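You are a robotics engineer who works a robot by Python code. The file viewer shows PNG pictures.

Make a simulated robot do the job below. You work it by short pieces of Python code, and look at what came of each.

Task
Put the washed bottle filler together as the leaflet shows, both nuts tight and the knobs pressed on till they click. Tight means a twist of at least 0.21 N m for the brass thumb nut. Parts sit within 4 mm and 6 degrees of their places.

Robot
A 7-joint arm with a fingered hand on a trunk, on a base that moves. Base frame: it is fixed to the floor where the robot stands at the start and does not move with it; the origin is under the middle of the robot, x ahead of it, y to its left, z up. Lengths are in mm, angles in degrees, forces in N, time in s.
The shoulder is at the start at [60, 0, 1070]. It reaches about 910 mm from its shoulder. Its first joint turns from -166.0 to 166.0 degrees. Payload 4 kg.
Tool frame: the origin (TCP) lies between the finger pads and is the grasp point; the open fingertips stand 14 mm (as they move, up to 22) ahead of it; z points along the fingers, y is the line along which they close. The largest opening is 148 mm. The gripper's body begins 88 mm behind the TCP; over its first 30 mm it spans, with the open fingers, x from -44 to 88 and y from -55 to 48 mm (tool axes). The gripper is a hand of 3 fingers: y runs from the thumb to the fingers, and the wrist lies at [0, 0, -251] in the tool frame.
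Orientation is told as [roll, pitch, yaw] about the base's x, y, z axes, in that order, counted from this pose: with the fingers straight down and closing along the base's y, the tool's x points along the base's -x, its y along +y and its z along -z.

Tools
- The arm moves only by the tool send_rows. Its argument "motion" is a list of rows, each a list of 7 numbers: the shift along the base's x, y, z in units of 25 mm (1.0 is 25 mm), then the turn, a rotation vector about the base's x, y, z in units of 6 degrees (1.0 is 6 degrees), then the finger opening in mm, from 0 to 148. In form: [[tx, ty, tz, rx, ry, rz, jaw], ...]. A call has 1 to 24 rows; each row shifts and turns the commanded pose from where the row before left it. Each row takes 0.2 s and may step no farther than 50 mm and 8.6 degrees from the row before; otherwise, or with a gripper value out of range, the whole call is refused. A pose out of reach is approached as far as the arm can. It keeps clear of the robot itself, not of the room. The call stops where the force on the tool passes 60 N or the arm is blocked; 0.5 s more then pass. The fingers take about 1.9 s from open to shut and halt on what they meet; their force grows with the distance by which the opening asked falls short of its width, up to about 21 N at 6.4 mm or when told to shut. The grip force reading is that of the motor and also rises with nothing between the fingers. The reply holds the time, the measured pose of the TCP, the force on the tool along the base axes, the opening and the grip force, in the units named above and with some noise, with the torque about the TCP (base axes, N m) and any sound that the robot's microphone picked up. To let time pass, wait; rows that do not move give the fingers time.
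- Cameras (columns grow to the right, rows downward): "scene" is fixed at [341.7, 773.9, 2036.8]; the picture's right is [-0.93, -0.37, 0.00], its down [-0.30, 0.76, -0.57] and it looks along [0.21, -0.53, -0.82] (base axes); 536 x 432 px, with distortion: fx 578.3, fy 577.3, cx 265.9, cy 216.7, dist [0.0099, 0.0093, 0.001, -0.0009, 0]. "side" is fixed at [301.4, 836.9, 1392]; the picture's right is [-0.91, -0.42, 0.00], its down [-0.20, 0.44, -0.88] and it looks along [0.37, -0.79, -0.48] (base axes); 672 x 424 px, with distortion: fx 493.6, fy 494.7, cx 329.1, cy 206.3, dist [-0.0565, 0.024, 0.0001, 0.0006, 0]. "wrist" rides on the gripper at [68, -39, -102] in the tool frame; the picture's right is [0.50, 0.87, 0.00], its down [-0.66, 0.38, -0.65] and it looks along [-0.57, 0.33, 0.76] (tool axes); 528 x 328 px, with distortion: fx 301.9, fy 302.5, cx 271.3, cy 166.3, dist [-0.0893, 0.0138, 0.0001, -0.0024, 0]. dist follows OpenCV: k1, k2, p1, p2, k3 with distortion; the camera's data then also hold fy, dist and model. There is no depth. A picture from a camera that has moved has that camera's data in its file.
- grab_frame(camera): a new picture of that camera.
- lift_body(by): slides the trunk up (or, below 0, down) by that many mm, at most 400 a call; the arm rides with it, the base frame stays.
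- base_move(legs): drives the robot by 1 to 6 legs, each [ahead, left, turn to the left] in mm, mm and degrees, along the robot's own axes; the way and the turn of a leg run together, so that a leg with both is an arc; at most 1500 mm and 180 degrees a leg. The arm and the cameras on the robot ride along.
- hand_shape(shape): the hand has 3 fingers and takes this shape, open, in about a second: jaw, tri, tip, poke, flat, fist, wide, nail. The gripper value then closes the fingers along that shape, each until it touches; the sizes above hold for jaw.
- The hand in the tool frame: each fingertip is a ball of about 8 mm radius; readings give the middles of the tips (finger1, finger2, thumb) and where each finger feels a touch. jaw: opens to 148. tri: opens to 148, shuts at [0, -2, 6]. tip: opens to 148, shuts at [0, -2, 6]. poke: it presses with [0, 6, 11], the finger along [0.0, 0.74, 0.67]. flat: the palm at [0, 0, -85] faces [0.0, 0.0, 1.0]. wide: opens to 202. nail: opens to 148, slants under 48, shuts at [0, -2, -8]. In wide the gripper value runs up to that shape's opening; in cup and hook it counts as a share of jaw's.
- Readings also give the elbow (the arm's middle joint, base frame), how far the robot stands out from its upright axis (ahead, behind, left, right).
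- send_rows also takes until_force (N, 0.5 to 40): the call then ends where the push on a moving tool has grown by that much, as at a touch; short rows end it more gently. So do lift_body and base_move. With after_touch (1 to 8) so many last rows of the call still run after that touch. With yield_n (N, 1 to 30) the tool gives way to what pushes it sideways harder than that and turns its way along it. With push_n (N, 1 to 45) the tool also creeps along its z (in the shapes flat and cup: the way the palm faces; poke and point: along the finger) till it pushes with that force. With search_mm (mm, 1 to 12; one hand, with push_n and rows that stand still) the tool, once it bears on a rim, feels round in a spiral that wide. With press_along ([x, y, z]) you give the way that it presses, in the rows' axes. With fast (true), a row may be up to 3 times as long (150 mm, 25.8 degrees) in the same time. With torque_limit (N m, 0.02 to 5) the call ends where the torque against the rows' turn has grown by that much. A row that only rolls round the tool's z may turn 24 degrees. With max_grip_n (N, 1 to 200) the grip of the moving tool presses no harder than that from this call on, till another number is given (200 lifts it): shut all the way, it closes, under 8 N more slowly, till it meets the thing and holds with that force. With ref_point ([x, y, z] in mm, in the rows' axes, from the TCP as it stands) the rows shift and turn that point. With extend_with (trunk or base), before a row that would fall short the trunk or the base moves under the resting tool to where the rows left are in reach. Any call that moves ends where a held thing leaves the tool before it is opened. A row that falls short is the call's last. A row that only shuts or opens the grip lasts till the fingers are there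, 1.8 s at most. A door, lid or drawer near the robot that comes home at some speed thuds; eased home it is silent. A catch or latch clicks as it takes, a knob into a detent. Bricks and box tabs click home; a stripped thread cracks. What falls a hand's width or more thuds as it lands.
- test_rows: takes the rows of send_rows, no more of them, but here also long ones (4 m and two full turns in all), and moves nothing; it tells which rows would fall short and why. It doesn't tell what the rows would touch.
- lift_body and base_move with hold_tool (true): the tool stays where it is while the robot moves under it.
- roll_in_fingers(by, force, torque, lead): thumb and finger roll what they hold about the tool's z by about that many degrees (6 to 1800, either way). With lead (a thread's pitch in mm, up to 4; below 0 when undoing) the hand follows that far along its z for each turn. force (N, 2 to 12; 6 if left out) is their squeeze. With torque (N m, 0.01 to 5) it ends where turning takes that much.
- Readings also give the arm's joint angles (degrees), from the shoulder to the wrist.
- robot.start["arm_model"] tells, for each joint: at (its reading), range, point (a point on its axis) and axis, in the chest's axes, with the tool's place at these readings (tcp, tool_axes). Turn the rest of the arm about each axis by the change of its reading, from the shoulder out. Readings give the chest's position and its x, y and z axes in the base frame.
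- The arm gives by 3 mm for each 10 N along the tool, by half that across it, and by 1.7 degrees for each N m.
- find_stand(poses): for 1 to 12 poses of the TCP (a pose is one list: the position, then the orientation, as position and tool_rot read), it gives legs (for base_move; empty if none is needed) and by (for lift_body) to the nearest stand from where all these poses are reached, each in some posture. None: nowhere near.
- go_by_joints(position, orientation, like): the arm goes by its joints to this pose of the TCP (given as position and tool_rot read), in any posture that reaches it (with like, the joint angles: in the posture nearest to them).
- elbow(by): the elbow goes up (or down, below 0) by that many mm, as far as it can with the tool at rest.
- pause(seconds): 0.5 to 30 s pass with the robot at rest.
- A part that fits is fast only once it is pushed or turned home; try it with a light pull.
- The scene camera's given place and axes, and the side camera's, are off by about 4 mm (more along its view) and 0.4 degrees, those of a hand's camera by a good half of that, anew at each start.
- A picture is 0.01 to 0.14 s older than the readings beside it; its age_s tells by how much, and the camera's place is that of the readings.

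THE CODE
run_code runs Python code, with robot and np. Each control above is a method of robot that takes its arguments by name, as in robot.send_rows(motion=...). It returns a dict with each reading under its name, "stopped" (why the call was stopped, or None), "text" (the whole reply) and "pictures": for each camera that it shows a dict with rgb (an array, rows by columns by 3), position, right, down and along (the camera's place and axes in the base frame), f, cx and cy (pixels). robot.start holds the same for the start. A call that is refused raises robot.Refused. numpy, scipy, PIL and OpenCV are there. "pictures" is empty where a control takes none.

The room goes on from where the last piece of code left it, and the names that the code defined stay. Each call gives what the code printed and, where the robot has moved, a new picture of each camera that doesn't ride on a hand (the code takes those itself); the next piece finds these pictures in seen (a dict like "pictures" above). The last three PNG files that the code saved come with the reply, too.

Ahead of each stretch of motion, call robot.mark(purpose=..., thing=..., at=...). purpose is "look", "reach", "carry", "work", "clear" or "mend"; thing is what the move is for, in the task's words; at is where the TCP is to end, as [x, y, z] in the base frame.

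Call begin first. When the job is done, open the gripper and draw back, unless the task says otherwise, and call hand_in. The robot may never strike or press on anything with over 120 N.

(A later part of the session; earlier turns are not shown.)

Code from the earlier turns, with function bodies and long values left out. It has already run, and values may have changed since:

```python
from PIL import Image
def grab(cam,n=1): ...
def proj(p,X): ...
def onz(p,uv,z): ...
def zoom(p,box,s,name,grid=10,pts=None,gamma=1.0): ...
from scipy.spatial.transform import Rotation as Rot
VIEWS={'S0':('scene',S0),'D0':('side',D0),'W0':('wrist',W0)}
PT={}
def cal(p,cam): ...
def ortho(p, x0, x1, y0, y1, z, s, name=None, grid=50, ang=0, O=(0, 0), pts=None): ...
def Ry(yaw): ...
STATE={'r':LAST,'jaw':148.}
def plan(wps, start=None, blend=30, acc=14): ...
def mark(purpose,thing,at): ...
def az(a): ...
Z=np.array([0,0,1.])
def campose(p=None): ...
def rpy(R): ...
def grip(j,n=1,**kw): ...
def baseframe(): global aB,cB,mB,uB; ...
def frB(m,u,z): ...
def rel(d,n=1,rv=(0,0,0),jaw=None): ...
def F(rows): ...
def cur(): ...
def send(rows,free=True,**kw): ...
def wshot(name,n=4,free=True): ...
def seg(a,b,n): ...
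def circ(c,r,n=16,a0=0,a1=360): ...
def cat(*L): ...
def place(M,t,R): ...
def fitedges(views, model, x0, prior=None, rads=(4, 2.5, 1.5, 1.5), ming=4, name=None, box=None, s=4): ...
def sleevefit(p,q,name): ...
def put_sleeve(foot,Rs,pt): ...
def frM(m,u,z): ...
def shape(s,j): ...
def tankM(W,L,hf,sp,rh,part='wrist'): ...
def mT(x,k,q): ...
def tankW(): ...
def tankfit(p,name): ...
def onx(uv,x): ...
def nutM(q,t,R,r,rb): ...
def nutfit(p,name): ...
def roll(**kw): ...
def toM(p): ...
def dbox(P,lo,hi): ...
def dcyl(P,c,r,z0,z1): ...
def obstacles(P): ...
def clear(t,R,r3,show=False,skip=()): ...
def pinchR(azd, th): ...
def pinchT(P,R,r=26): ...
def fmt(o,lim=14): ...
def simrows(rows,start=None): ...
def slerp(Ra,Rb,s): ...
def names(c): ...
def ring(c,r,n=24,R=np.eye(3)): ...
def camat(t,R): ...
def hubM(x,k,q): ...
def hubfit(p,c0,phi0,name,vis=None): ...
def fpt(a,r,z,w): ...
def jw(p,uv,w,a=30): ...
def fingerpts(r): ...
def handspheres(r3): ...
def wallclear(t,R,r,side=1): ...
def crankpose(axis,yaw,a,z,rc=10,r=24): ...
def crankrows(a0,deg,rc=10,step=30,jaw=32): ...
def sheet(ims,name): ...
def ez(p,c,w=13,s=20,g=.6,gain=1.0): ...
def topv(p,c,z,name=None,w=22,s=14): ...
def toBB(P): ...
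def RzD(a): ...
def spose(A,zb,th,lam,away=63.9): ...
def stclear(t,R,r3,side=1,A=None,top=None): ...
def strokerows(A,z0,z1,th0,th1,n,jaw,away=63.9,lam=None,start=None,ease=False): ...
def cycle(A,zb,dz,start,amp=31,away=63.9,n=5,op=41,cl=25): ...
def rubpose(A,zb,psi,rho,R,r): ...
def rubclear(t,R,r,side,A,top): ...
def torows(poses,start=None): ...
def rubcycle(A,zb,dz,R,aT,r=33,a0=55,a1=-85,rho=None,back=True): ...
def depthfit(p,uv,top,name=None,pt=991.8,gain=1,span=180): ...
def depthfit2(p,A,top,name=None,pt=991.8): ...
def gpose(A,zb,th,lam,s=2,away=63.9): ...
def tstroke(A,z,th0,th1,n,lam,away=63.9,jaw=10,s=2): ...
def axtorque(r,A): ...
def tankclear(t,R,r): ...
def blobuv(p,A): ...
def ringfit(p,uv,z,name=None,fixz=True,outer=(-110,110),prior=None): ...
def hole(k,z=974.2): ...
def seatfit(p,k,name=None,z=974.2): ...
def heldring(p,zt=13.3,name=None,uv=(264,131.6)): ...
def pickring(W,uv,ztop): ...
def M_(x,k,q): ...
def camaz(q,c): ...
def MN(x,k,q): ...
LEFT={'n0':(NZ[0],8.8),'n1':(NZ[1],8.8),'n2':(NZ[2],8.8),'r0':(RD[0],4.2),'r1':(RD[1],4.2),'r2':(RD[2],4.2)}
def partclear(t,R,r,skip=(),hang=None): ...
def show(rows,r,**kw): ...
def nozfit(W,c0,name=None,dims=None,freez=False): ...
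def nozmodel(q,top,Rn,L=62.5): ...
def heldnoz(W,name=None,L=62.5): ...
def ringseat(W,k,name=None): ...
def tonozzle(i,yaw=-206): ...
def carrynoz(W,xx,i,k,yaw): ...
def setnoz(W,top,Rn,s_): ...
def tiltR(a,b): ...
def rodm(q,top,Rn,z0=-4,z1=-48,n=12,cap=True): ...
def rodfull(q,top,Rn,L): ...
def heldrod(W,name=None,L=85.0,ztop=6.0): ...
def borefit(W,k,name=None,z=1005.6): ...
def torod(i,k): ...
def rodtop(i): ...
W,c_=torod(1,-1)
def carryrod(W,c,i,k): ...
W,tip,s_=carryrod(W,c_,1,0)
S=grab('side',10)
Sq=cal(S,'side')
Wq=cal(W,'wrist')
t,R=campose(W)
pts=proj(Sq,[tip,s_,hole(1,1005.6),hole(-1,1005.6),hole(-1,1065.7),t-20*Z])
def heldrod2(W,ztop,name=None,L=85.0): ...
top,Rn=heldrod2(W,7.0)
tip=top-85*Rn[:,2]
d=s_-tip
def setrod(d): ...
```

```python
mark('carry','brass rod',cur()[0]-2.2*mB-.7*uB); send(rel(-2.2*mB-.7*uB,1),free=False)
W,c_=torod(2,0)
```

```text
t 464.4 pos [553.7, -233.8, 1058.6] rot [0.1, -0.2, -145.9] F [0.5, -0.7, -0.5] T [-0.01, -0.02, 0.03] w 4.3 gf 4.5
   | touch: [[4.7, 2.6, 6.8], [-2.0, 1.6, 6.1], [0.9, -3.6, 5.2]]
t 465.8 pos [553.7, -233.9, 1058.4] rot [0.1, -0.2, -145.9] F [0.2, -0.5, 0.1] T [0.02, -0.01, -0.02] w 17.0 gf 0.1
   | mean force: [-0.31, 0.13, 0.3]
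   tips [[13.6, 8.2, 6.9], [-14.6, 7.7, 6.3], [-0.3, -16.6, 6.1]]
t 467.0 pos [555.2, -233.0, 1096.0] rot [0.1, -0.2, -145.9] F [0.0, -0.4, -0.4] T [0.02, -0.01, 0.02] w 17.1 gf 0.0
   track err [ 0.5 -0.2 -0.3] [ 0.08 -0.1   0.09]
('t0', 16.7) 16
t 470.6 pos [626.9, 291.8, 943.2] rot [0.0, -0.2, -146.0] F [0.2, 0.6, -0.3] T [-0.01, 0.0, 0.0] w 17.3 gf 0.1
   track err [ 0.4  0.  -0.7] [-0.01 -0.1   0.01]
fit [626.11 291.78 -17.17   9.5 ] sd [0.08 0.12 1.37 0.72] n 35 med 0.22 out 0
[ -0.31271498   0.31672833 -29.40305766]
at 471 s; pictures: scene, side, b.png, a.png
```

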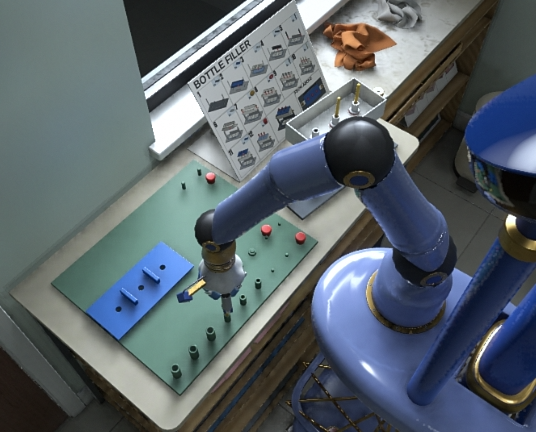

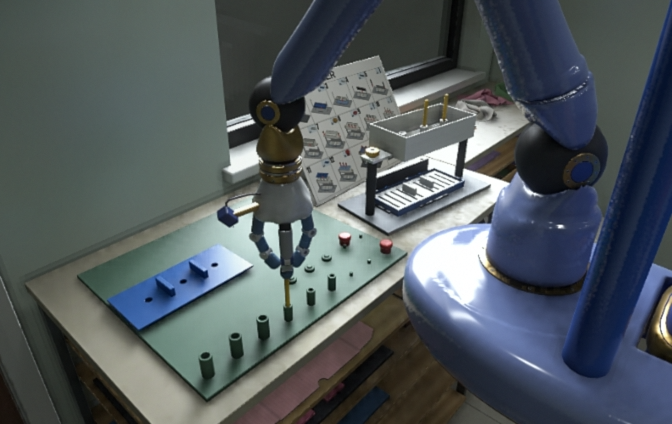

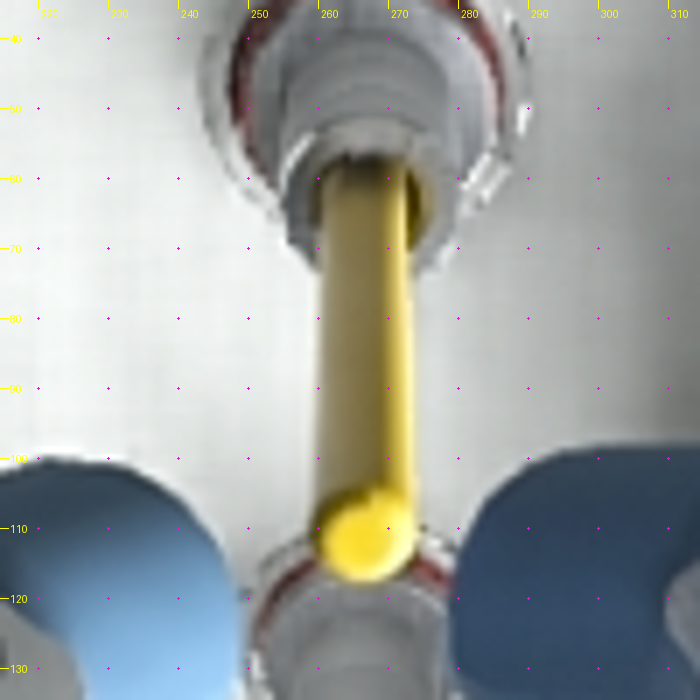

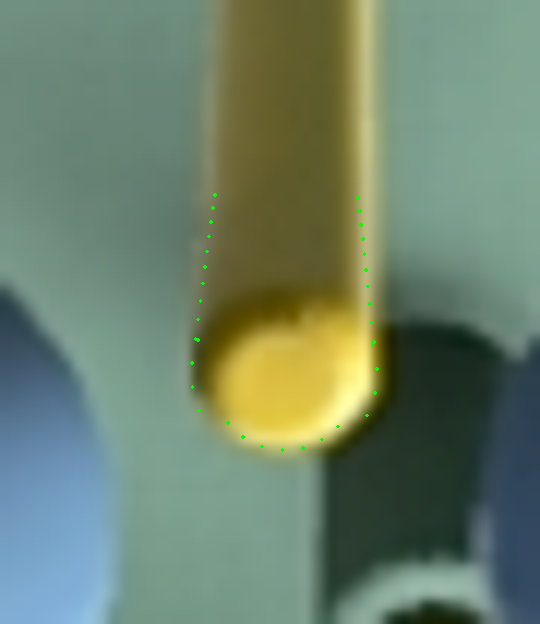

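```python
W,tip,s_=carryrod(W,c_+[.4,.2,0],2,1)
zt=913.8-STATE['r']['position'][2]
top,Rn=heldrod2(W,6.2); tip=top-85*Rn[:,2]; print(s_-tip)
zoom(W,(225,35,305,190),6,'w.png',gamma=.8)
```

```text
t 471.8 pos [626.4, 292.5, 907.5] rot [0.0, -0.1, -146.0] F [-0.4, 0.5, 0.2] T [0.0, 0.02, 0.02] w 17.3 gf 0.1
t 473.2 pos [626.4, 292.5, 907.3] rot [0.0, -0.1, -146.0] F [0.7, 0.6, -0.4] T [0.01, 0.01, 0.0] w 4.0 gf 5.8
   | mean force: [0.06, -0.12, 0.27]
   | touch: [[4.0, 2.0, 5.8], [-3.8, 2.1, 5.2], [-0.2, -3.7, 5.8]]
   tips [[8.2, 5.5, 5.3], [-8.8, 5.0, 5.2], [-0.3, -9.5, 5.6]]
[[4.0, 2.0, 5.8], [-3.8, 2.1, 5.2], [-0.2, -3.7, 5.8]] 4.0 [0.7, 0.6, -0.4]
('tank', 20.2) 17
[array([ 0. ,  0. , 11.6]), array([ 0. ,  0. , 31.1]), array([ 0. , -0.8, 51. ]), array([ 0. , -4.8, 74.2])]
t 477.0 pos [587.4, -168.3, 1108.5] rot [-0.1, 0.0, -145.9] F [0.6, 0.7, -0.2] T [0.03, 0.0, 0.01] w 4.0 gf 5.8
   | touch: [[3.7, 2.2, 6.6], [-2.5, 1.5, 6.1], [-0.3, -4.2, 5.9]]
   track err [ 0.4  0.4 -0.3] [-0.14  0.06  0.08]
[[3.7, 2.2, 6.6], [-2.5, 1.5, 6.1], [-0.3, -4.2, 5.9]] 4.0
fit [ 587.51 -170.36 1114.45   -0.31    0.25] sd [0.28 0.52 0.66 0.21 0.15] n 50 med 0.43 out 1
top [ 0.2 -1.4  5.7] tip [ -0.1  -1.9 -79.3]
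fit [ 587.68 -169.05] sd [0.08 0.09] n 40 med 0.2 out 0
[ 587.68269936 -169.04774587 1005.6       ] [  0.55   1.77 -23.85] [ 587.26709209 -168.94163625 1108.76952032]
fit [ 587.73 -169.96   -0.45    0.33] sd [0.08 0.11 0.11 0.12] n 50 med 0.44 out 1
top [ 0.5 -1.   6.2] tip [ -0.   -1.7 -78.8]
[  0.44585562   1.58066505 -24.37355114]
at 477 s; pictures: scene, side, b.png, a.png, w.png
```

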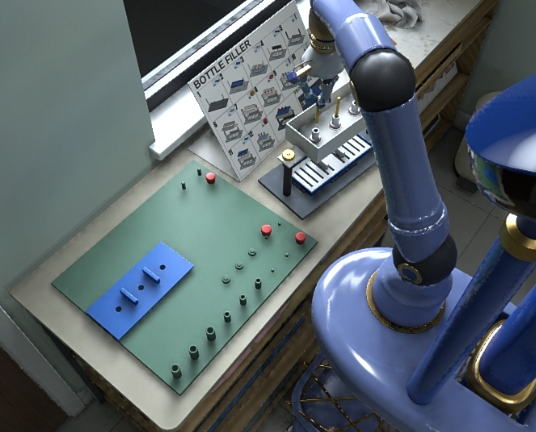

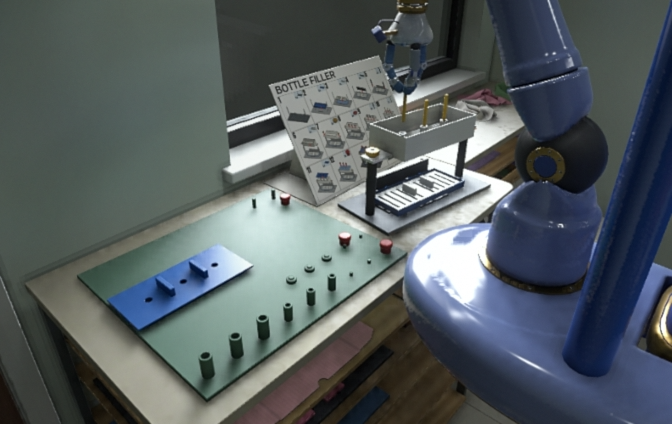

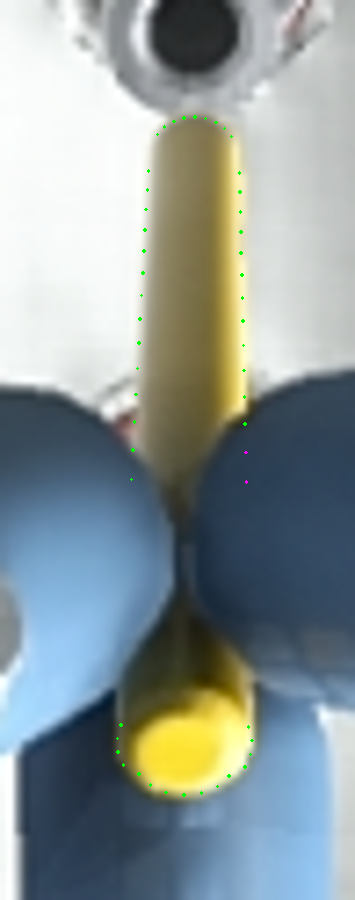

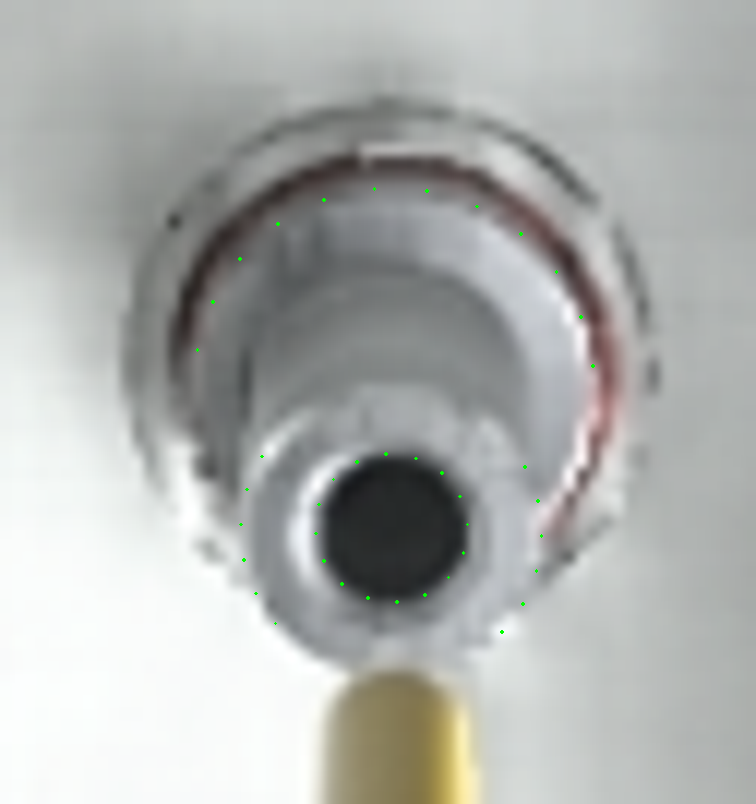

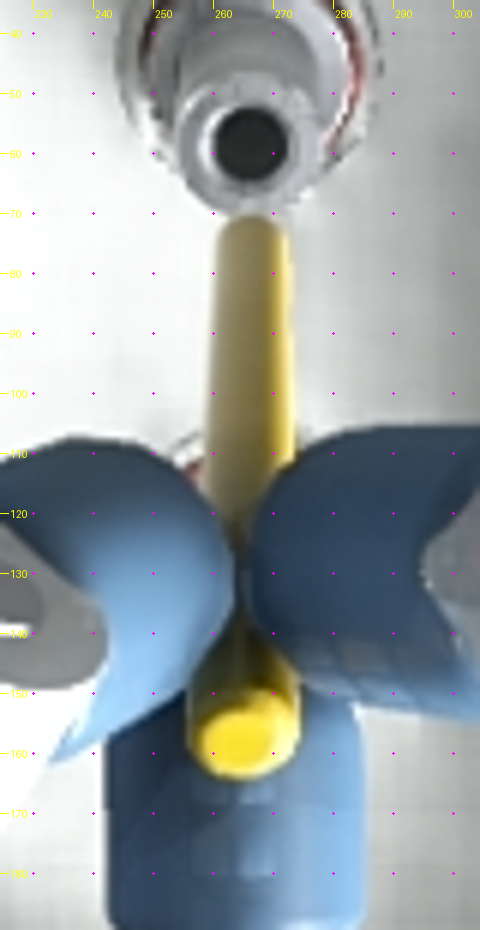

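```python
d=s_-tip; d[:2]*=.8
ok=setrod(d)
if ok:
    pa,Ra=cur(); LEFT['t1']=(hole(1,1066),6); mark('clear','brass rod',np.r_[pa[:2],1098])
    grip(17,2); send(plan([(np.r_[pa[:2],1097],None,None,20)],acc=10))
    W=wshot('Wrp1'); Image.fromarray(W['rgb']).resize((1056,656),Image.BICUBIC).save('b.png')
```

```text
t 478.0 pos [587.4, -167.4, 1089.5] rot [0.0, 0.0, -146.0] F [0.3, 0.2, -0.1] T [-0.05, 0.02, -0.03] w 4.0 gf 6.1
   | touch: [[3.5, 1.5, 6.2], [-3.1, 2.3, 5.7], [0.8, -3.8, 5.8]]
t 480.6 pos [586.9, -167.8, 1057.7] rot [0.0, -0.1, -146.0] F [0.8, 0.1, 2.4] T [-0.04, 0.04, 0.02] w 5.9 gf 6.1
   | touch: [[3.6, 2.3, 4.5], [-3.1, 2.5, 5.9], [0.8, -2.9, 4.7]]
   | stopped in row 10: the force on the tool changed by as much as was asked; the commanded pose now lies on the row's line, as far along as the tool got
stopped in row 10: the force on the tool changed by as much as was asked; the commanded pose now lies on the row's line, as far along as the tool got [[3.6, 2.3, 4.5], [-3.1, 2.5, 5.9], [0.8, -2.9, 4.7]]
[ 587.40917537 -168.87625799 1058.86085604]
t 481.9 pos [586.9, -167.7, 1057.7] rot [0.0, -0.1, -146.0] F [0.4, 0.4, -0.5] T [-0.01, -0.01, 0.01] w 17.1 gf 0.1
   | mean force: [-0.04, 0.16, 0.66]
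   tips [[14.0, 7.8, 6.2], [-13.1, 8.2, 5.6], [-0.5, -15.7, 7.0]]
t 483.1 pos [587.4, -168.1, 1097.4] rot [0.0, -0.1, -145.9] F [-0.6, 0.0, -0.8] T [0.01, 0.01, 0.03] w 17.4 gf 0.1
   track err [-0.4 -0.6  0. ] [0.03 0.   0.04]
at 483 s; pictures: scene, side, w.png, b.png
```

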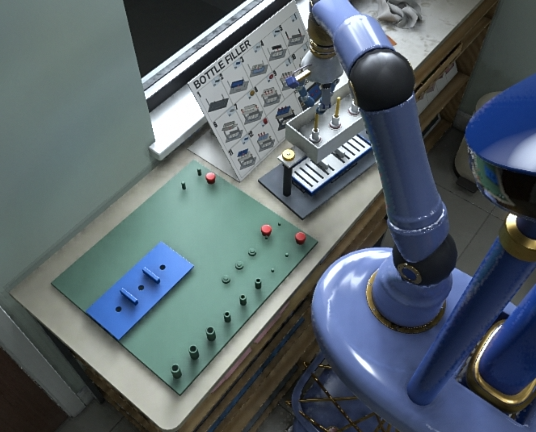

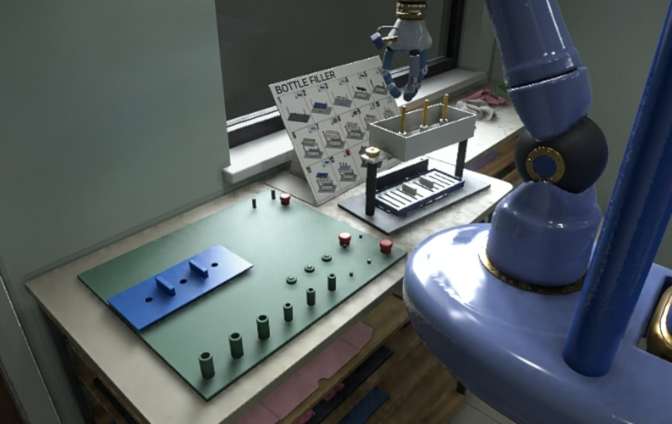

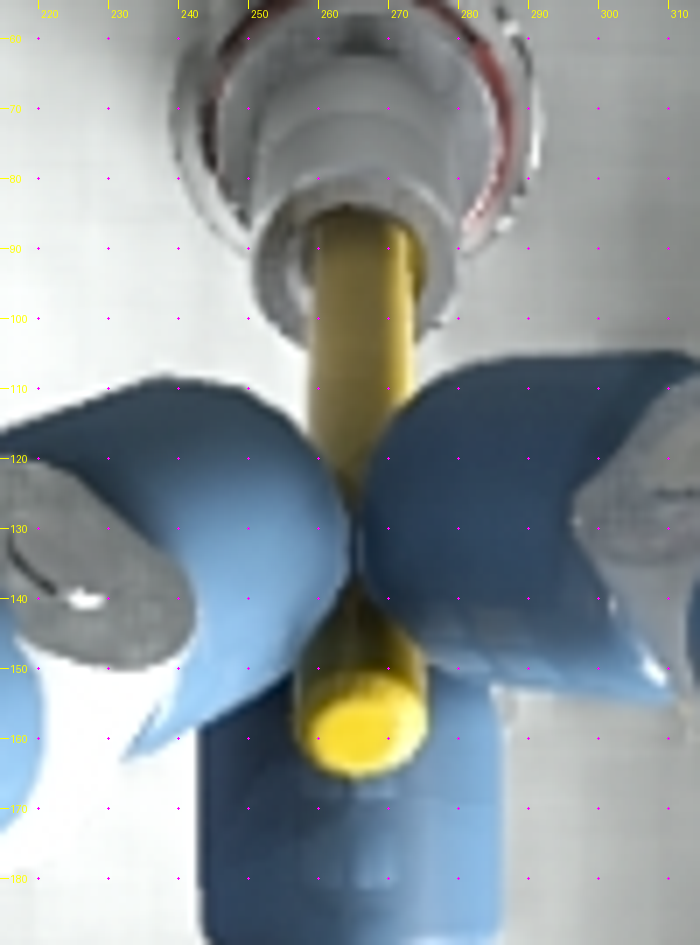

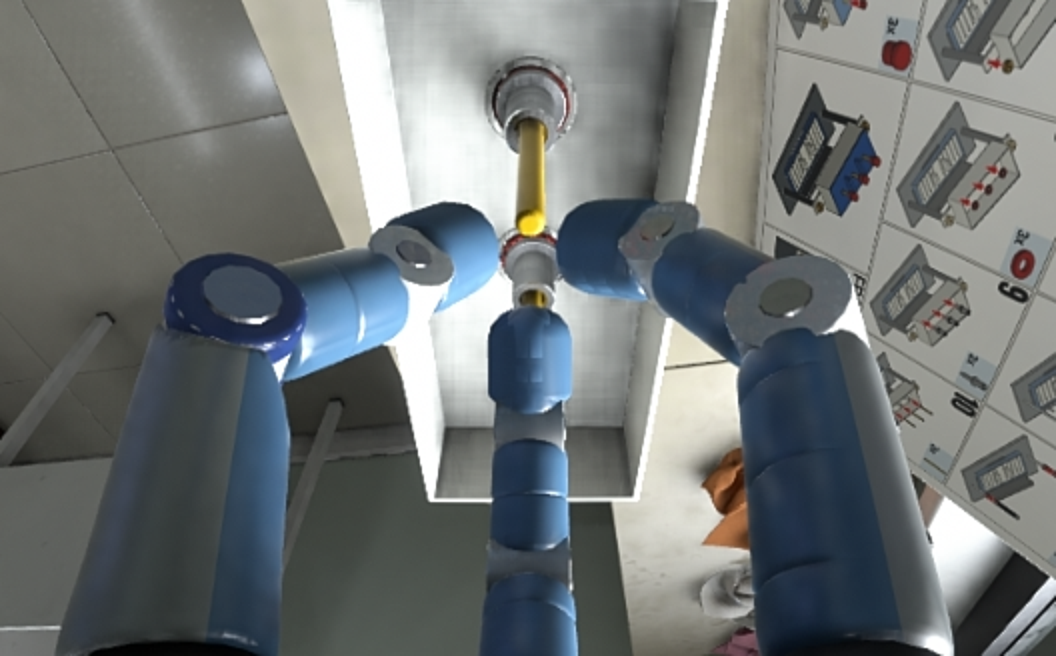

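```python
for k,(cam,p) in VIEWS.items():
    if cam=='wrist' and 'r' in p and p['r']['grasp_force']>4 and p['r']['grip_width']>45: print(k,p['r']['position'],p['r']['tool_rot'],p['r']['grip_width'],p['r']['grasp_force'],p['r']['fingertips'],p['r']['touch'],p['r']['shape'])
S=grab('side',10); C=grab('scene',10); Sq=cal(S,'side'); Cq=cal(C,'scene'); Sq['rgbf']=S['rgbf']; Cq['rgbf']=C['rgbf']
zoom(S,(100,235,260,340),8,'a.png',gamma=.8)
ortho(Cq,-80,80,-140,140,839,4,'b.png',grid=20,ang=-17.35,O=PT['lidh2'][:2]);
```

```text
W4 [779.6, 25.3, 845.2] [0.0, -0.1, -107.1] 128.1 13.7 [[54.4, 35.0, 7.7], [-55.1, 35.3, 8.6], [0.0, -76.0, 6.4]] [[55.5, 29.3, 7.0], [-54.9, 30.4, 6.8], [-0.6, -70.0, 0.0]] jaw
W5 [561.7, -268.7, 871.2] [-0.1, -0.2, -116.2] 127.4 14.0 [[54.4, 33.6, 7.4], [-55.1, 32.9, 9.3], [-0.2, -77.9, 5.0]] [[55.0, 28.5, 8.2], [-55.1, 28.4, 7.6], [0.2, -71.9, -0.9]] jaw
W6 [563.9, -269.3, 853.3] [0.3, 1.1, -116.1] 125.8 14.1 [[50.8, 32.9, 9.6], [-52.9, 33.8, 9.0], [-0.8, -77.9, 5.6]] [[51.8, 28.4, 10.1], [-52.9, 29.8, 6.2], [-0.3, -71.8, -1.3]] jaw
W10 [745.8, 349.8, 853.4] [0.4, -0.2, -47.4] 66.5 6.2 [[34.2, 26.8, 5.6], [-20.6, 12.4, 2.0], [0.5, -44.7, 5.5]] [[32.9, 23.7, 6.6], None, [2.2, -40.2, 5.6]] jaw
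W11 [743.2, 323.1, 947.8] [0.1, -0.1, -47.5] 67.5 12.4 [[37.8, 25.5, 6.1], [-20.6, 12.4, 2.0], [0.5, -44.7, 5.5]] [[35.1, 19.5, 5.8], None, [1.4, -40.9, 5.9]] jaw
W12 [577.3, -241.7, 882.5] [0.0, 0.1, -56.8] 67.6 12.3 [[38.7, 23.7, 6.9], [-20.6, 12.4, 2.0], [0.5, -44.7, 5.5]] [[36.7, 19.9, 5.9], None, [2.2, -41.3, 5.1]] jaw
W13 [577.2, -241.8, 861.6] [-0.1, 0.3, -55.8] 67.0 11.8 [[40.4, 23.6, 5.8], [-20.2, 12.1, 2.5], [0.5, -44.7, 5.5]] [[37.2, 20.0, 6.4], None, [2.3, -40.6, 5.4]] jaw
W27 [917.8, 210.0, 875.4] [0.1, 0.1, -47.5] 139.6 20.2 [[59.9, 24.4, 8.6], [-69.9, 41.0, 4.2], [-0.5, -77.5, 5.9]] [[56.5, 27.7, 1.8], [-66.5, 38.8, -6.3], [-4.8, -74.2, -2.9]] wide
W28 [538.4, -222.2, 1061.8] [-0.1, 0.1, -55.9] 135.1 19.8 [[56.8, 22.2, 9.2], [-71.2, 41.0, 3.6], [0.4, -75.2, 7.1]] [[53.3, 26.3, 3.1], [-67.7, 39.0, -5.7], [-5.3, -71.0, -3.6]] wide
W29 [537.2, -218.7, 1014.4] [-0.7, 0.9, -56.3] 133.0 20.0 [[55.8, 20.9, 9.6], [-73.0, 39.6, 3.2], [0.0, -72.7, 7.0]] [[51.0, 24.6, 3.7], [-67.8, 38.0, -7.0], [-4.0, -69.9, -2.6]] wide
at 483 s; pictures: a.png, b.png
```

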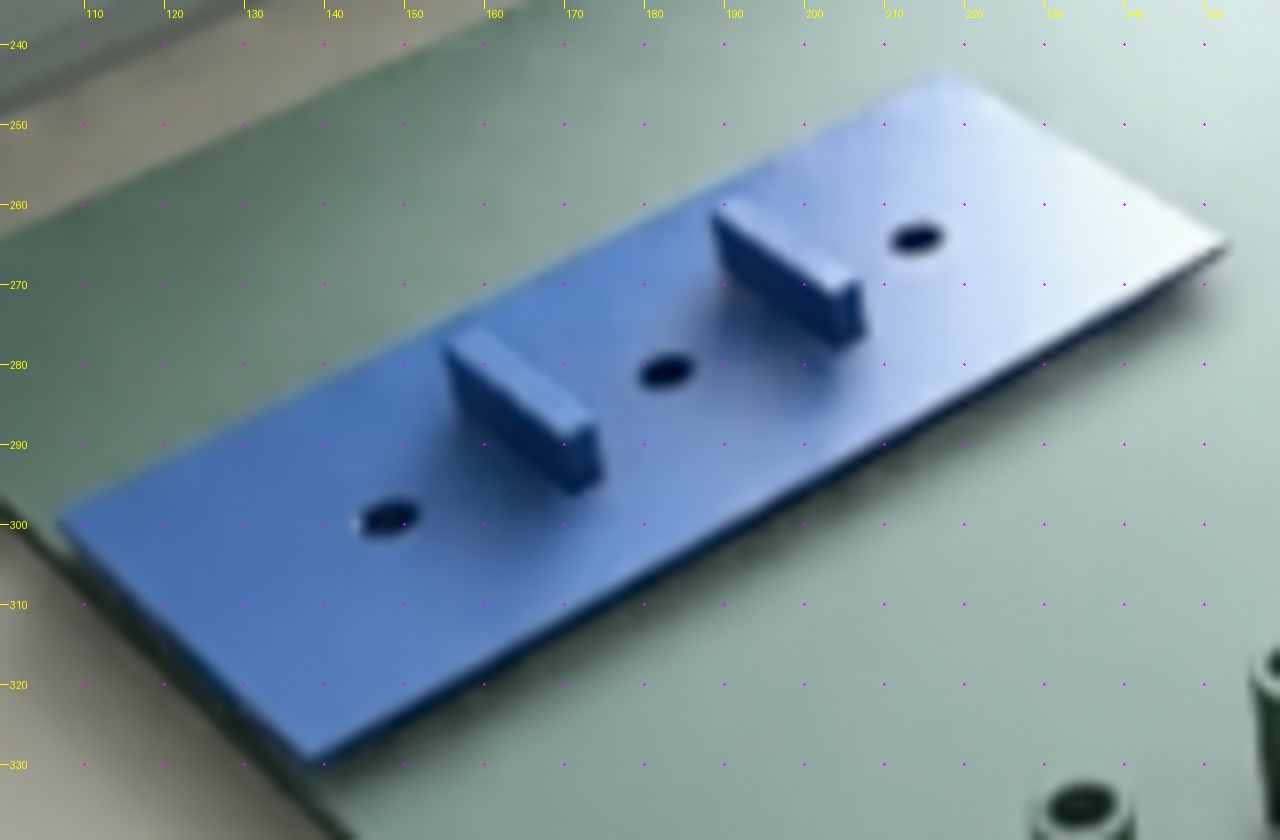

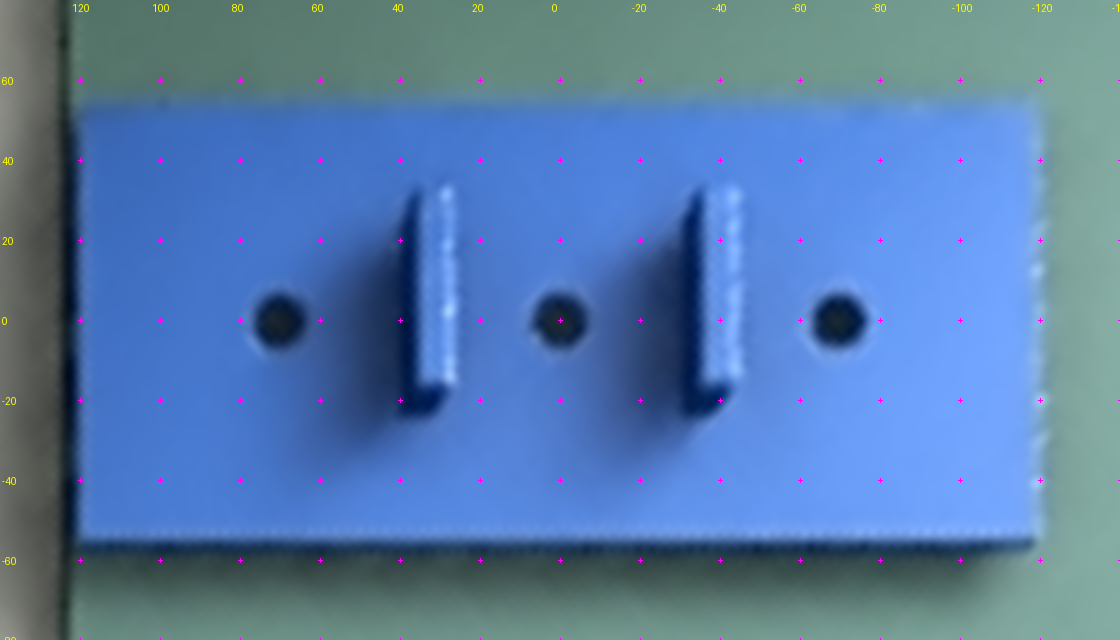

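```python
def lidpts(q,t,R,D,far=True,ends=True,holes=(-1,0,1),near=True,fins=True):
    hl,hw,hr,fo,fi,fl,fh=D; L=[]
    # local x = m (far), local y = u (left)
    if near: L.append(seg((-hw,-hl+8,0),(-hw,hl-8,0),24))
    if far: L.append(seg((hw,-hl+8,0),(hw,hl-8,0),16))
    if ends: L+=[seg((-hw+6,s*hl,0),(hw-6,s*hl,0),10) for s in (-1,1)]
    L+=[circ((0,69.9*k,0),hr,12) for k in holes]
    if fins:
        c=R.T@(q['position']-t)
        for s in (-1,1):
            lo,hi=sorted((s*fi,s*fo))
            L+=[seg((-fl+4,y,fh),(fl-4,y,fh),7) for y in (lo,hi)]
            if c[1]>hi+3: L.append(seg((-fl+4,hi,0),(fl-4,hi,0),7))
            if c[1]<lo-3: L.append(seg((-fl+4,lo,0),(fl-4,lo,0),7))
            L+=[seg((x_,lo+2,fh),(x_,hi-2,fh),3) for x_ in (-fl,fl)]+[seg((-fl,lo+2,0),(-fl,hi-2,0),3)]
    return place(cat(*L),t,R)
xL=fitedges([Sq,Cq],lambda x,k,q: lidpts(q,x[:3],RzD(x[3]),x[4:]),[842.6,296.3,839,-17.35,120,55,7,39,31,24,18],prior=[3,3,1,1,2,2,1,1.5,1.5,2,2],rads=(2,1.5,1.2,1),name='a.png')
cL=xL[:3].copy(); aL=xL[3]; mL=az(aL); yawL=aL+90-120
gp=cL+26.5*mL+[0,0,17.5]; hov=gp+[0,0,45]; print(gp,yawL)
pa,Ra=cur()
rows=plan([(np.r_[pa[:2],1104]+20*uB,None,20,30),(np.array([640,-60,1090.]),-130,45,47),(hov+[-25,-45,60],yawL,106,47),(hov+[0,0,22],yawL,106,35),(hov,yawL,106,22)],acc=12)
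for p,R,j in simrows(rows):
    c=clear(p,R,[j/2+8]*3); k=min(c,key=lambda k:c[k][0]); print(p.round(0),rpy(R)[2].round(0),round(j),partclear(p,R,j/2+8),k,c[k][0])
print(robot.test_rows(motion=F(rows)[:24])['text']); print(clear(gp,Ry(yawL),[61]*3))
```

```text
fit [842.47 296.25 838.63 -17.32 120.33  55.03   6.16  39.21  30.68  23.94  17.87] sd [0.18 0.17 0.23 0.08 0.15 0.13 0.12 0.17 0.16 0.22 0.22] n 312 med 0.1 out 1
[867.76596453 288.36343144 856.13369523] -47.322161276307114
[ 592. -158. 1101.] -146.0 19 ('t1', 19.4) leaf 217.6
[ 602. -138. 1102.] -144.0 23 ('t1', 22.3) leaf 214.4
[ 616. -108. 1097.] -139.0 32 ('t1', 36.9) leaf 207.0
[ 635.  -70. 1091.] -132.0 42 ('tank', 60.7) leaf 197.5
[ 654.  -39. 1081.] -124.0 49 ('post', 72.7) leaf 192.0
[ 673.  -11. 1069.] -117.0 55 ('post', 71.5) leaf 184.7
[ 691.   17. 1057.] -109.0 60 ('post', 87.3) leaf 170.8
[ 710.   45. 1045.] -101.0 66 ('post', 114.0) leaf 161.4
[ 729.   73. 1034.] -94.0 72 ('post', 145.5) leaf 161.7
[ 747.  101. 1022.] -86.0 77 ('post', 169.0) leaf 172.2
[ 766.  129. 1010.] -79.0 83 ('post', 191.2) mat 166.4
[785. 157. 998.] -71.0 89 ('post', 215.2) mat 154.5
[803. 184. 986.] -63.0 94 ('post', 240.4) mat 142.6
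[822. 212. 974.] -56.0 100 ('post', 266.6) mat 130.8
[839. 238. 962.] -49.0 105 ('post', 291.7) mat 118.7
[853. 261. 946.] -47.0 106 ('post', 317.8) mat 102.5
[864. 282. 928.] -47.0 106 ('post', 341.8) mat 84.7
[868. 288. 910.] -47.0 106 ('post', 348.9) mat 67.0
[868. 288. 901.] -47.0 106 ('post', 348.9) mat 57.6
every row is in reach
fingertips at the last pose, as now bent (base frame): [[865.0, 304.0, 895.0], [884.0, 284.0, 895.0], [857.0, 278.0, 895.0]]
{'mat': (np.float64(12.6), np.str_('f0nail')), 'table': (np.float64(18.1), np.str_('f0nail')), 'sill': (np.float64(312.4), np.str_('f1s2')), 'wall': (np.float64(161.6), np.str_('f1s2')), 'peg1': (np.float64(297.0), np.str_('f2s0')), 'peg2': (np.float64(246.7), np.str_('f2s0')), 'knobC': (np.float64(277.8), np.str_('f2s0')), 'leaf': (np.float64(325.4), np.str_('f2s0'))}
at 483 s; pictures: scene, side, a.png
```

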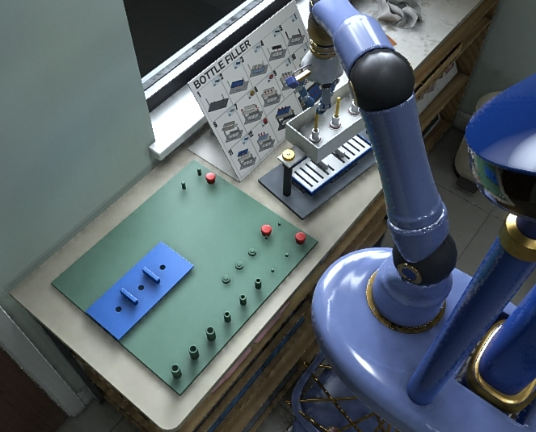

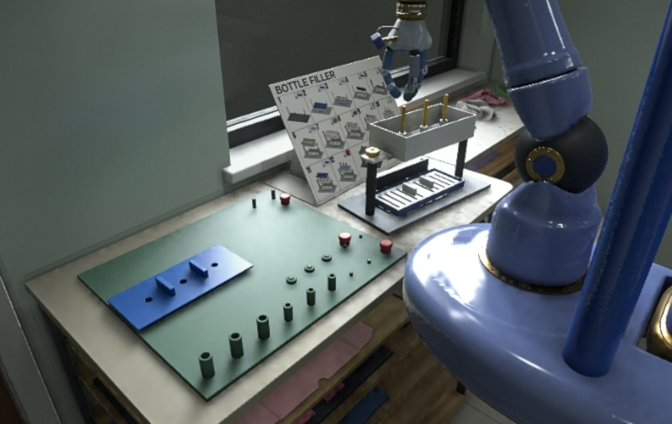

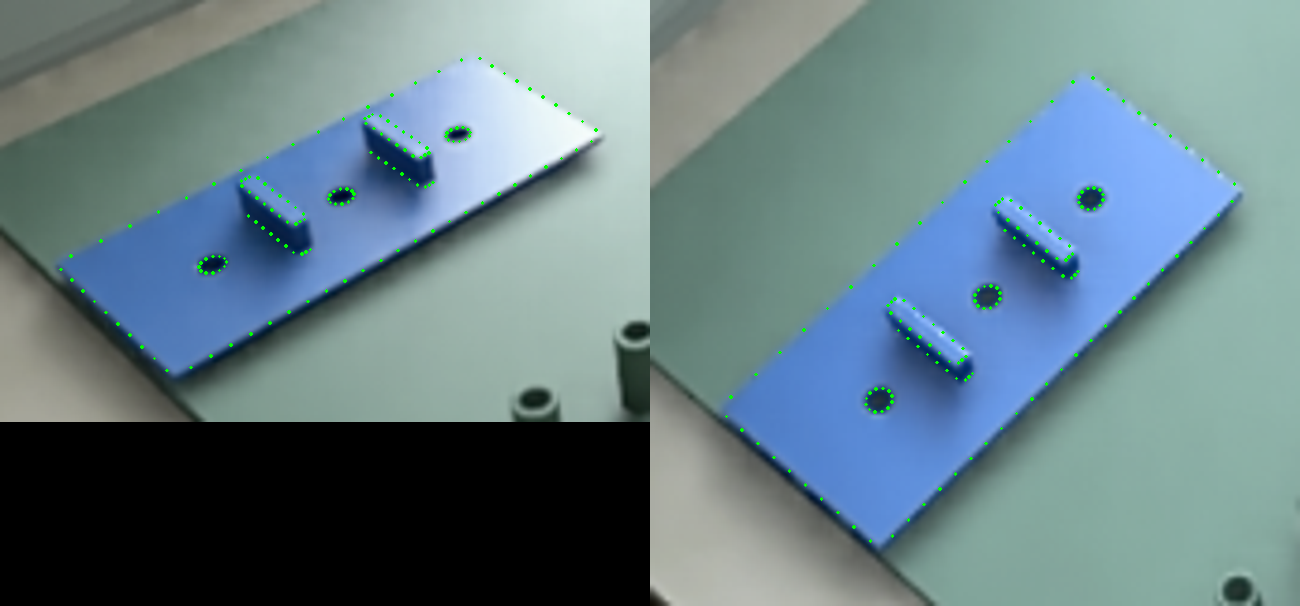

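```python
mark('reach','lid',gp); r=send(rows)
W=wshot('Wl0'); Wq=cal(W,'wrist'); Wq['rgbf']=W['rgbf']; LD=xL[4:].copy()
Image.fromarray(W['rgb']).resize((1056,656),Image.BICUBIC).save('w.png')
xw=fitedges([Wq],lambda x,k,q: lidpts(q,x[:3],RzD(x[3]),x[4:],near=False),[*cL,aL,*LD],prior=[3,3,.7,1,.3,.3,.5,.4,.4,.4,.4],rads=(4,2.5,1.5,1.2),name='a.png'); print(campose(W)[0],rpy(campose(W)[1]))
```

```text
t 487.5 pos [870.5, 287.4, 900.5] rot [-0.1, -0.1, -47.6] F [-0.5, 0.3, 0.2] T [-0.03, 0.02, 0.01] w 104.7 gf 0.0
   track err [ 2.3 -1.  -0.8] [-0.09 -0.06 -0.31]
fit [842.18 296.93 838.94 -17.33 119.83  54.84   6.84  37.8   30.51  22.15  21.98] sd [0.07 0.04 0.16 0.05 0.15 0.12 0.04 0.15 0.08 0.29 0.5 ] n 108 med 0.12 out 0
[869.56638249 287.6220359  900.48314972] [ -0.09064997  -0.06090491 -47.62780178]
at 487 s; pictures: scene, side, w.png, a.png
```

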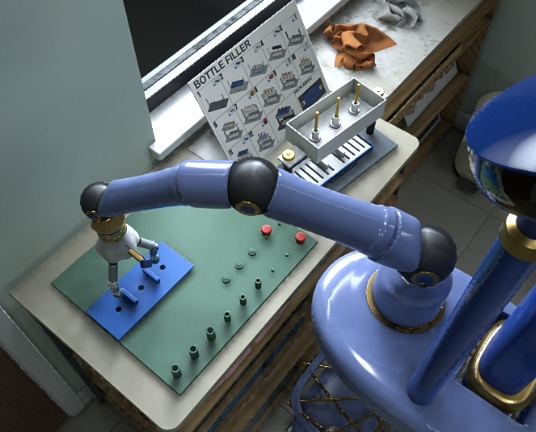

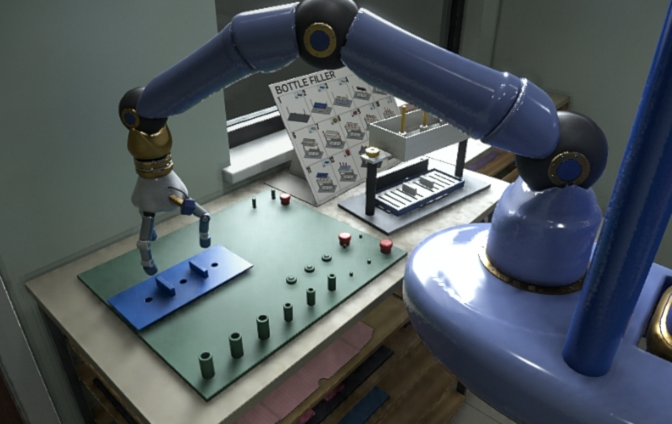

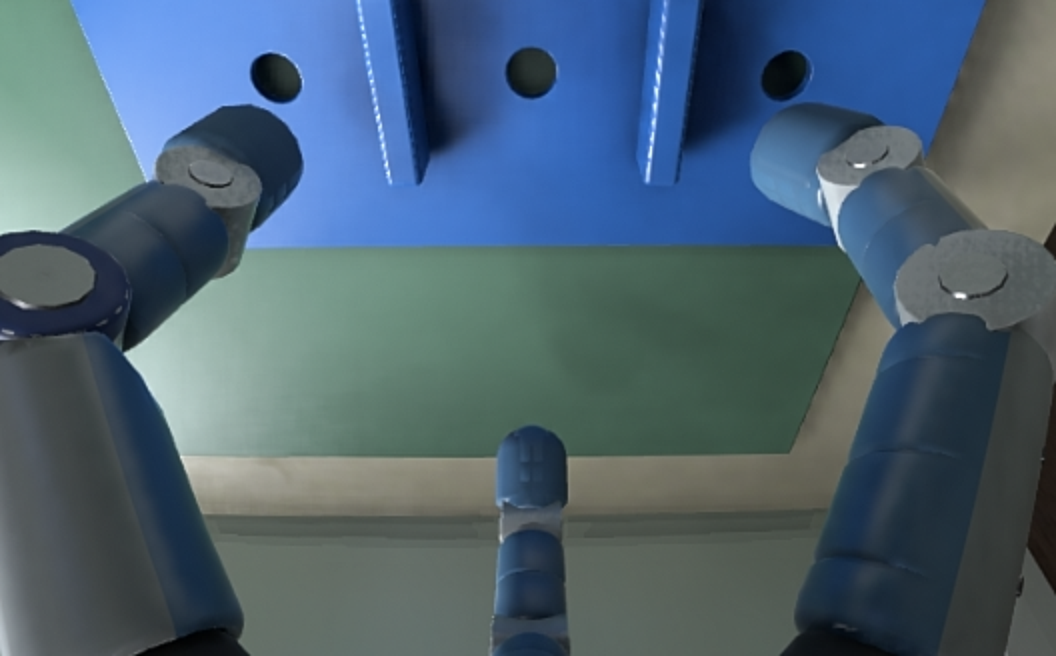

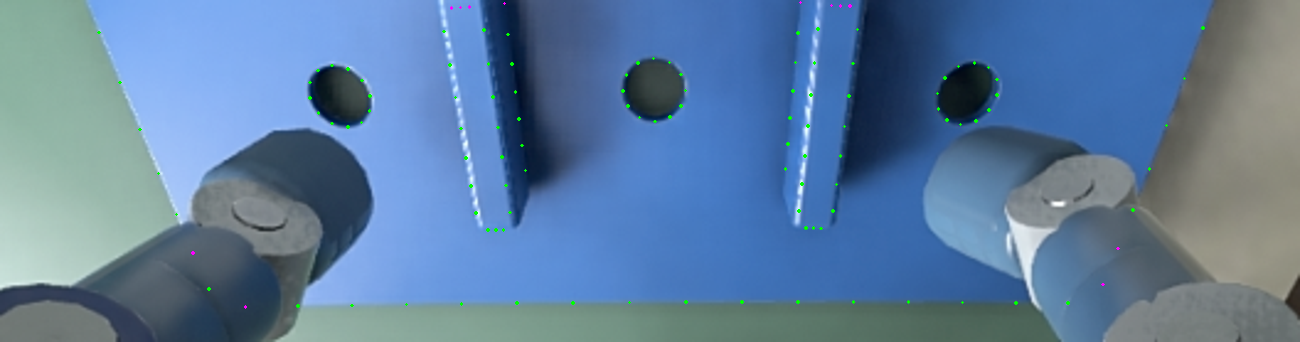

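```python
cL=xw[:3].copy(); LD=np.array([119.9,54.9,6.85,39,31,24,18.])
gp=cL+26.3*mL+[0,0,17.6]; d=gp-campose(W)[0]; pa,Ra=cur(); dR=Ry(xw[3]-30)@campose(W)[1].T
mark('reach','lid',pa+d)
send(plan([(pa+d*[1,1,.45],dR@Ra,103,16),(pa+d,dR@Ra,100,14)],acc=9,blend=10),free=False)
r=grip(70,3,max_grip_n=13); print(r['touch'],r['grip_width'],r['ft_force'],r['torque'])
W=wshot('Wl1',free=False); Image.fromarray(W['rgb']).resize((1056,656),Image.BICUBIC).save('w.png')
```

```text
t 488.7 pos [867.4, 288.2, 857.7] rot [-0.1, 0.0, -47.1] F [-0.3, 0.6, 0.2] T [0.01, 0.03, 0.02] w 100.2 gf 0.1
t 490.2 pos [867.5, 288.4, 857.7] rot [-0.1, -0.1, -47.1] F [0.8, 0.2, 0.5] T [-0.05, -0.01, -0.03] w 75.5 gf 13.0
   | mean force: [-0.12, 0.08, 0.17]
   | touch: [[38.3, 25.1, 5.7], -, [2.0, -47.5, 5.4]]
   tips [[40.7, 29.3, 5.6], [-22.0, 12.1, 2.0], [0.4, -50.5, 6.1]]
[[38.3, 25.1, 5.7], None, [2.0, -47.5, 5.4]] 75.5 [0.8, 0.2, 0.5] [-0.05, -0.01, -0.03]
at 490 s; pictures: scene, side, w.png
```

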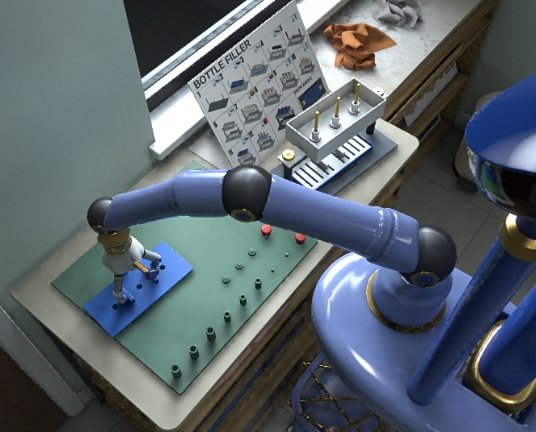

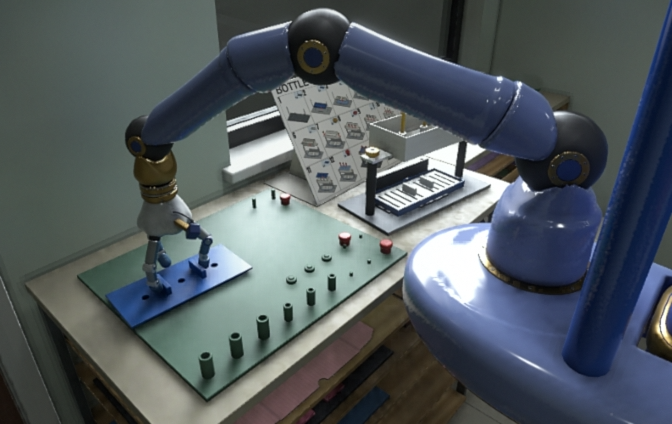

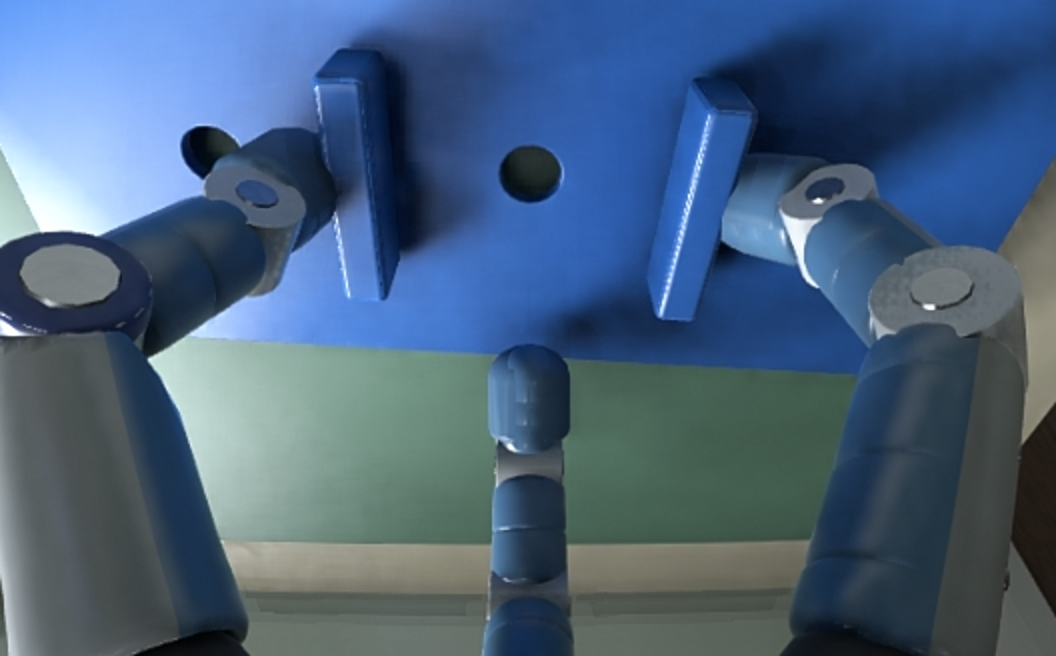

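```python
pa,Ra=cur(); mark('carry','lid',frB(26,0,1045))
r=send(plan([(pa+45*Z,None,None,15)],acc=8)); print(r['fingertips'],r['touch'],r['ft_force'])
def lidfit(W,c0,R0_,name=None,views=None,holes=(0,),rads=(8,5,3,1.5,1.2)):
    q=cal(W,'wrist'); q['rgbf']=W['rgbf']
    def M(x,k,q_):
        Rl=Rot.from_rotvec(np.radians(x[3:6])).as_matrix()@R0_; t_=x[:3]
        if k>0: return lidpts(q_,t_,Rl,LD,fins=False,holes=())
        hl,hw,hr,fo,fi,fl,fh=LD; L=[seg((hw,-66,0),(hw,-18,0),9),seg((hw,18,0),(hw,66,0),9),circ((0,0,0),hr,16)]
        L+=[seg((hw-50,s*hl,0),(hw-25,s*hl,0),5) for s in (-1,1)]
        for s in (-1,1):
            L+=[seg((-fl+3,s*fi,0),(fl-8,s*fi,0),8),seg((-fl+4,s*fo,fh-.5),(-12,s*fo,fh-.5),3),seg((12,s*fo,fh-.5),(fl-3,s*fo,fh-.5),3),seg((fl,s*(fi+2),fh-.5),(fl,s*(fo-2),fh-.5),4),seg((-fl,s*(fi+2),0),(-fl,s*(fo-2),0),4)]
        return place(cat(*L),t_,Rl)
    x=fitedges([q]+(views or []),M,[*c0,0,0,0],prior=[4,4,1.5,3,3,5],rads=rads,name=name)
    Rl=Rot.from_rotvec(np.radians(x[3:6])).as_matrix()@R0_; e=Rot.from_matrix(Rl).as_euler('ZYX',degrees=True); t=campose(W)[0]
    print('lid',x[:3].round(1),'yaw %.2f  far-edge-down %.2f  left-end-up %.2f'%tuple(e),'rel TCP',(Rl.T@(x[:3]-t)).round(1)); return x[:3],Rl
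W=wshot('Wl2'); t,R=campose(W); Image.fromarray(W['rgb']).resize((1056,656),Image.BICUBIC).save('w.png')
```

```text
t 491.9 pos [867.3, 290.1, 902.9] rot [-0.2, 0.0, -47.1] F [0.6, 0.3, -1.8] T [0.03, 0.0, 0.01] w 77.2 gf 12.8
   | touch: [[41.9, 21.6, 6.4], -, [2.2, -46.5, 5.7]]
   track err [0.9 0.2 1. ] [-0.21 -0.03 -0.01]
[[43.7, 26.9, 5.5], [-22.0, 12.1, 2.0], [-0.2, -51.5, 6.2]] [[41.9, 21.6, 6.4], None, [2.2, -46.5, 5.7]] [0.6, 0.3, -1.8]
at 492 s; pictures: scene, side, w.png
```

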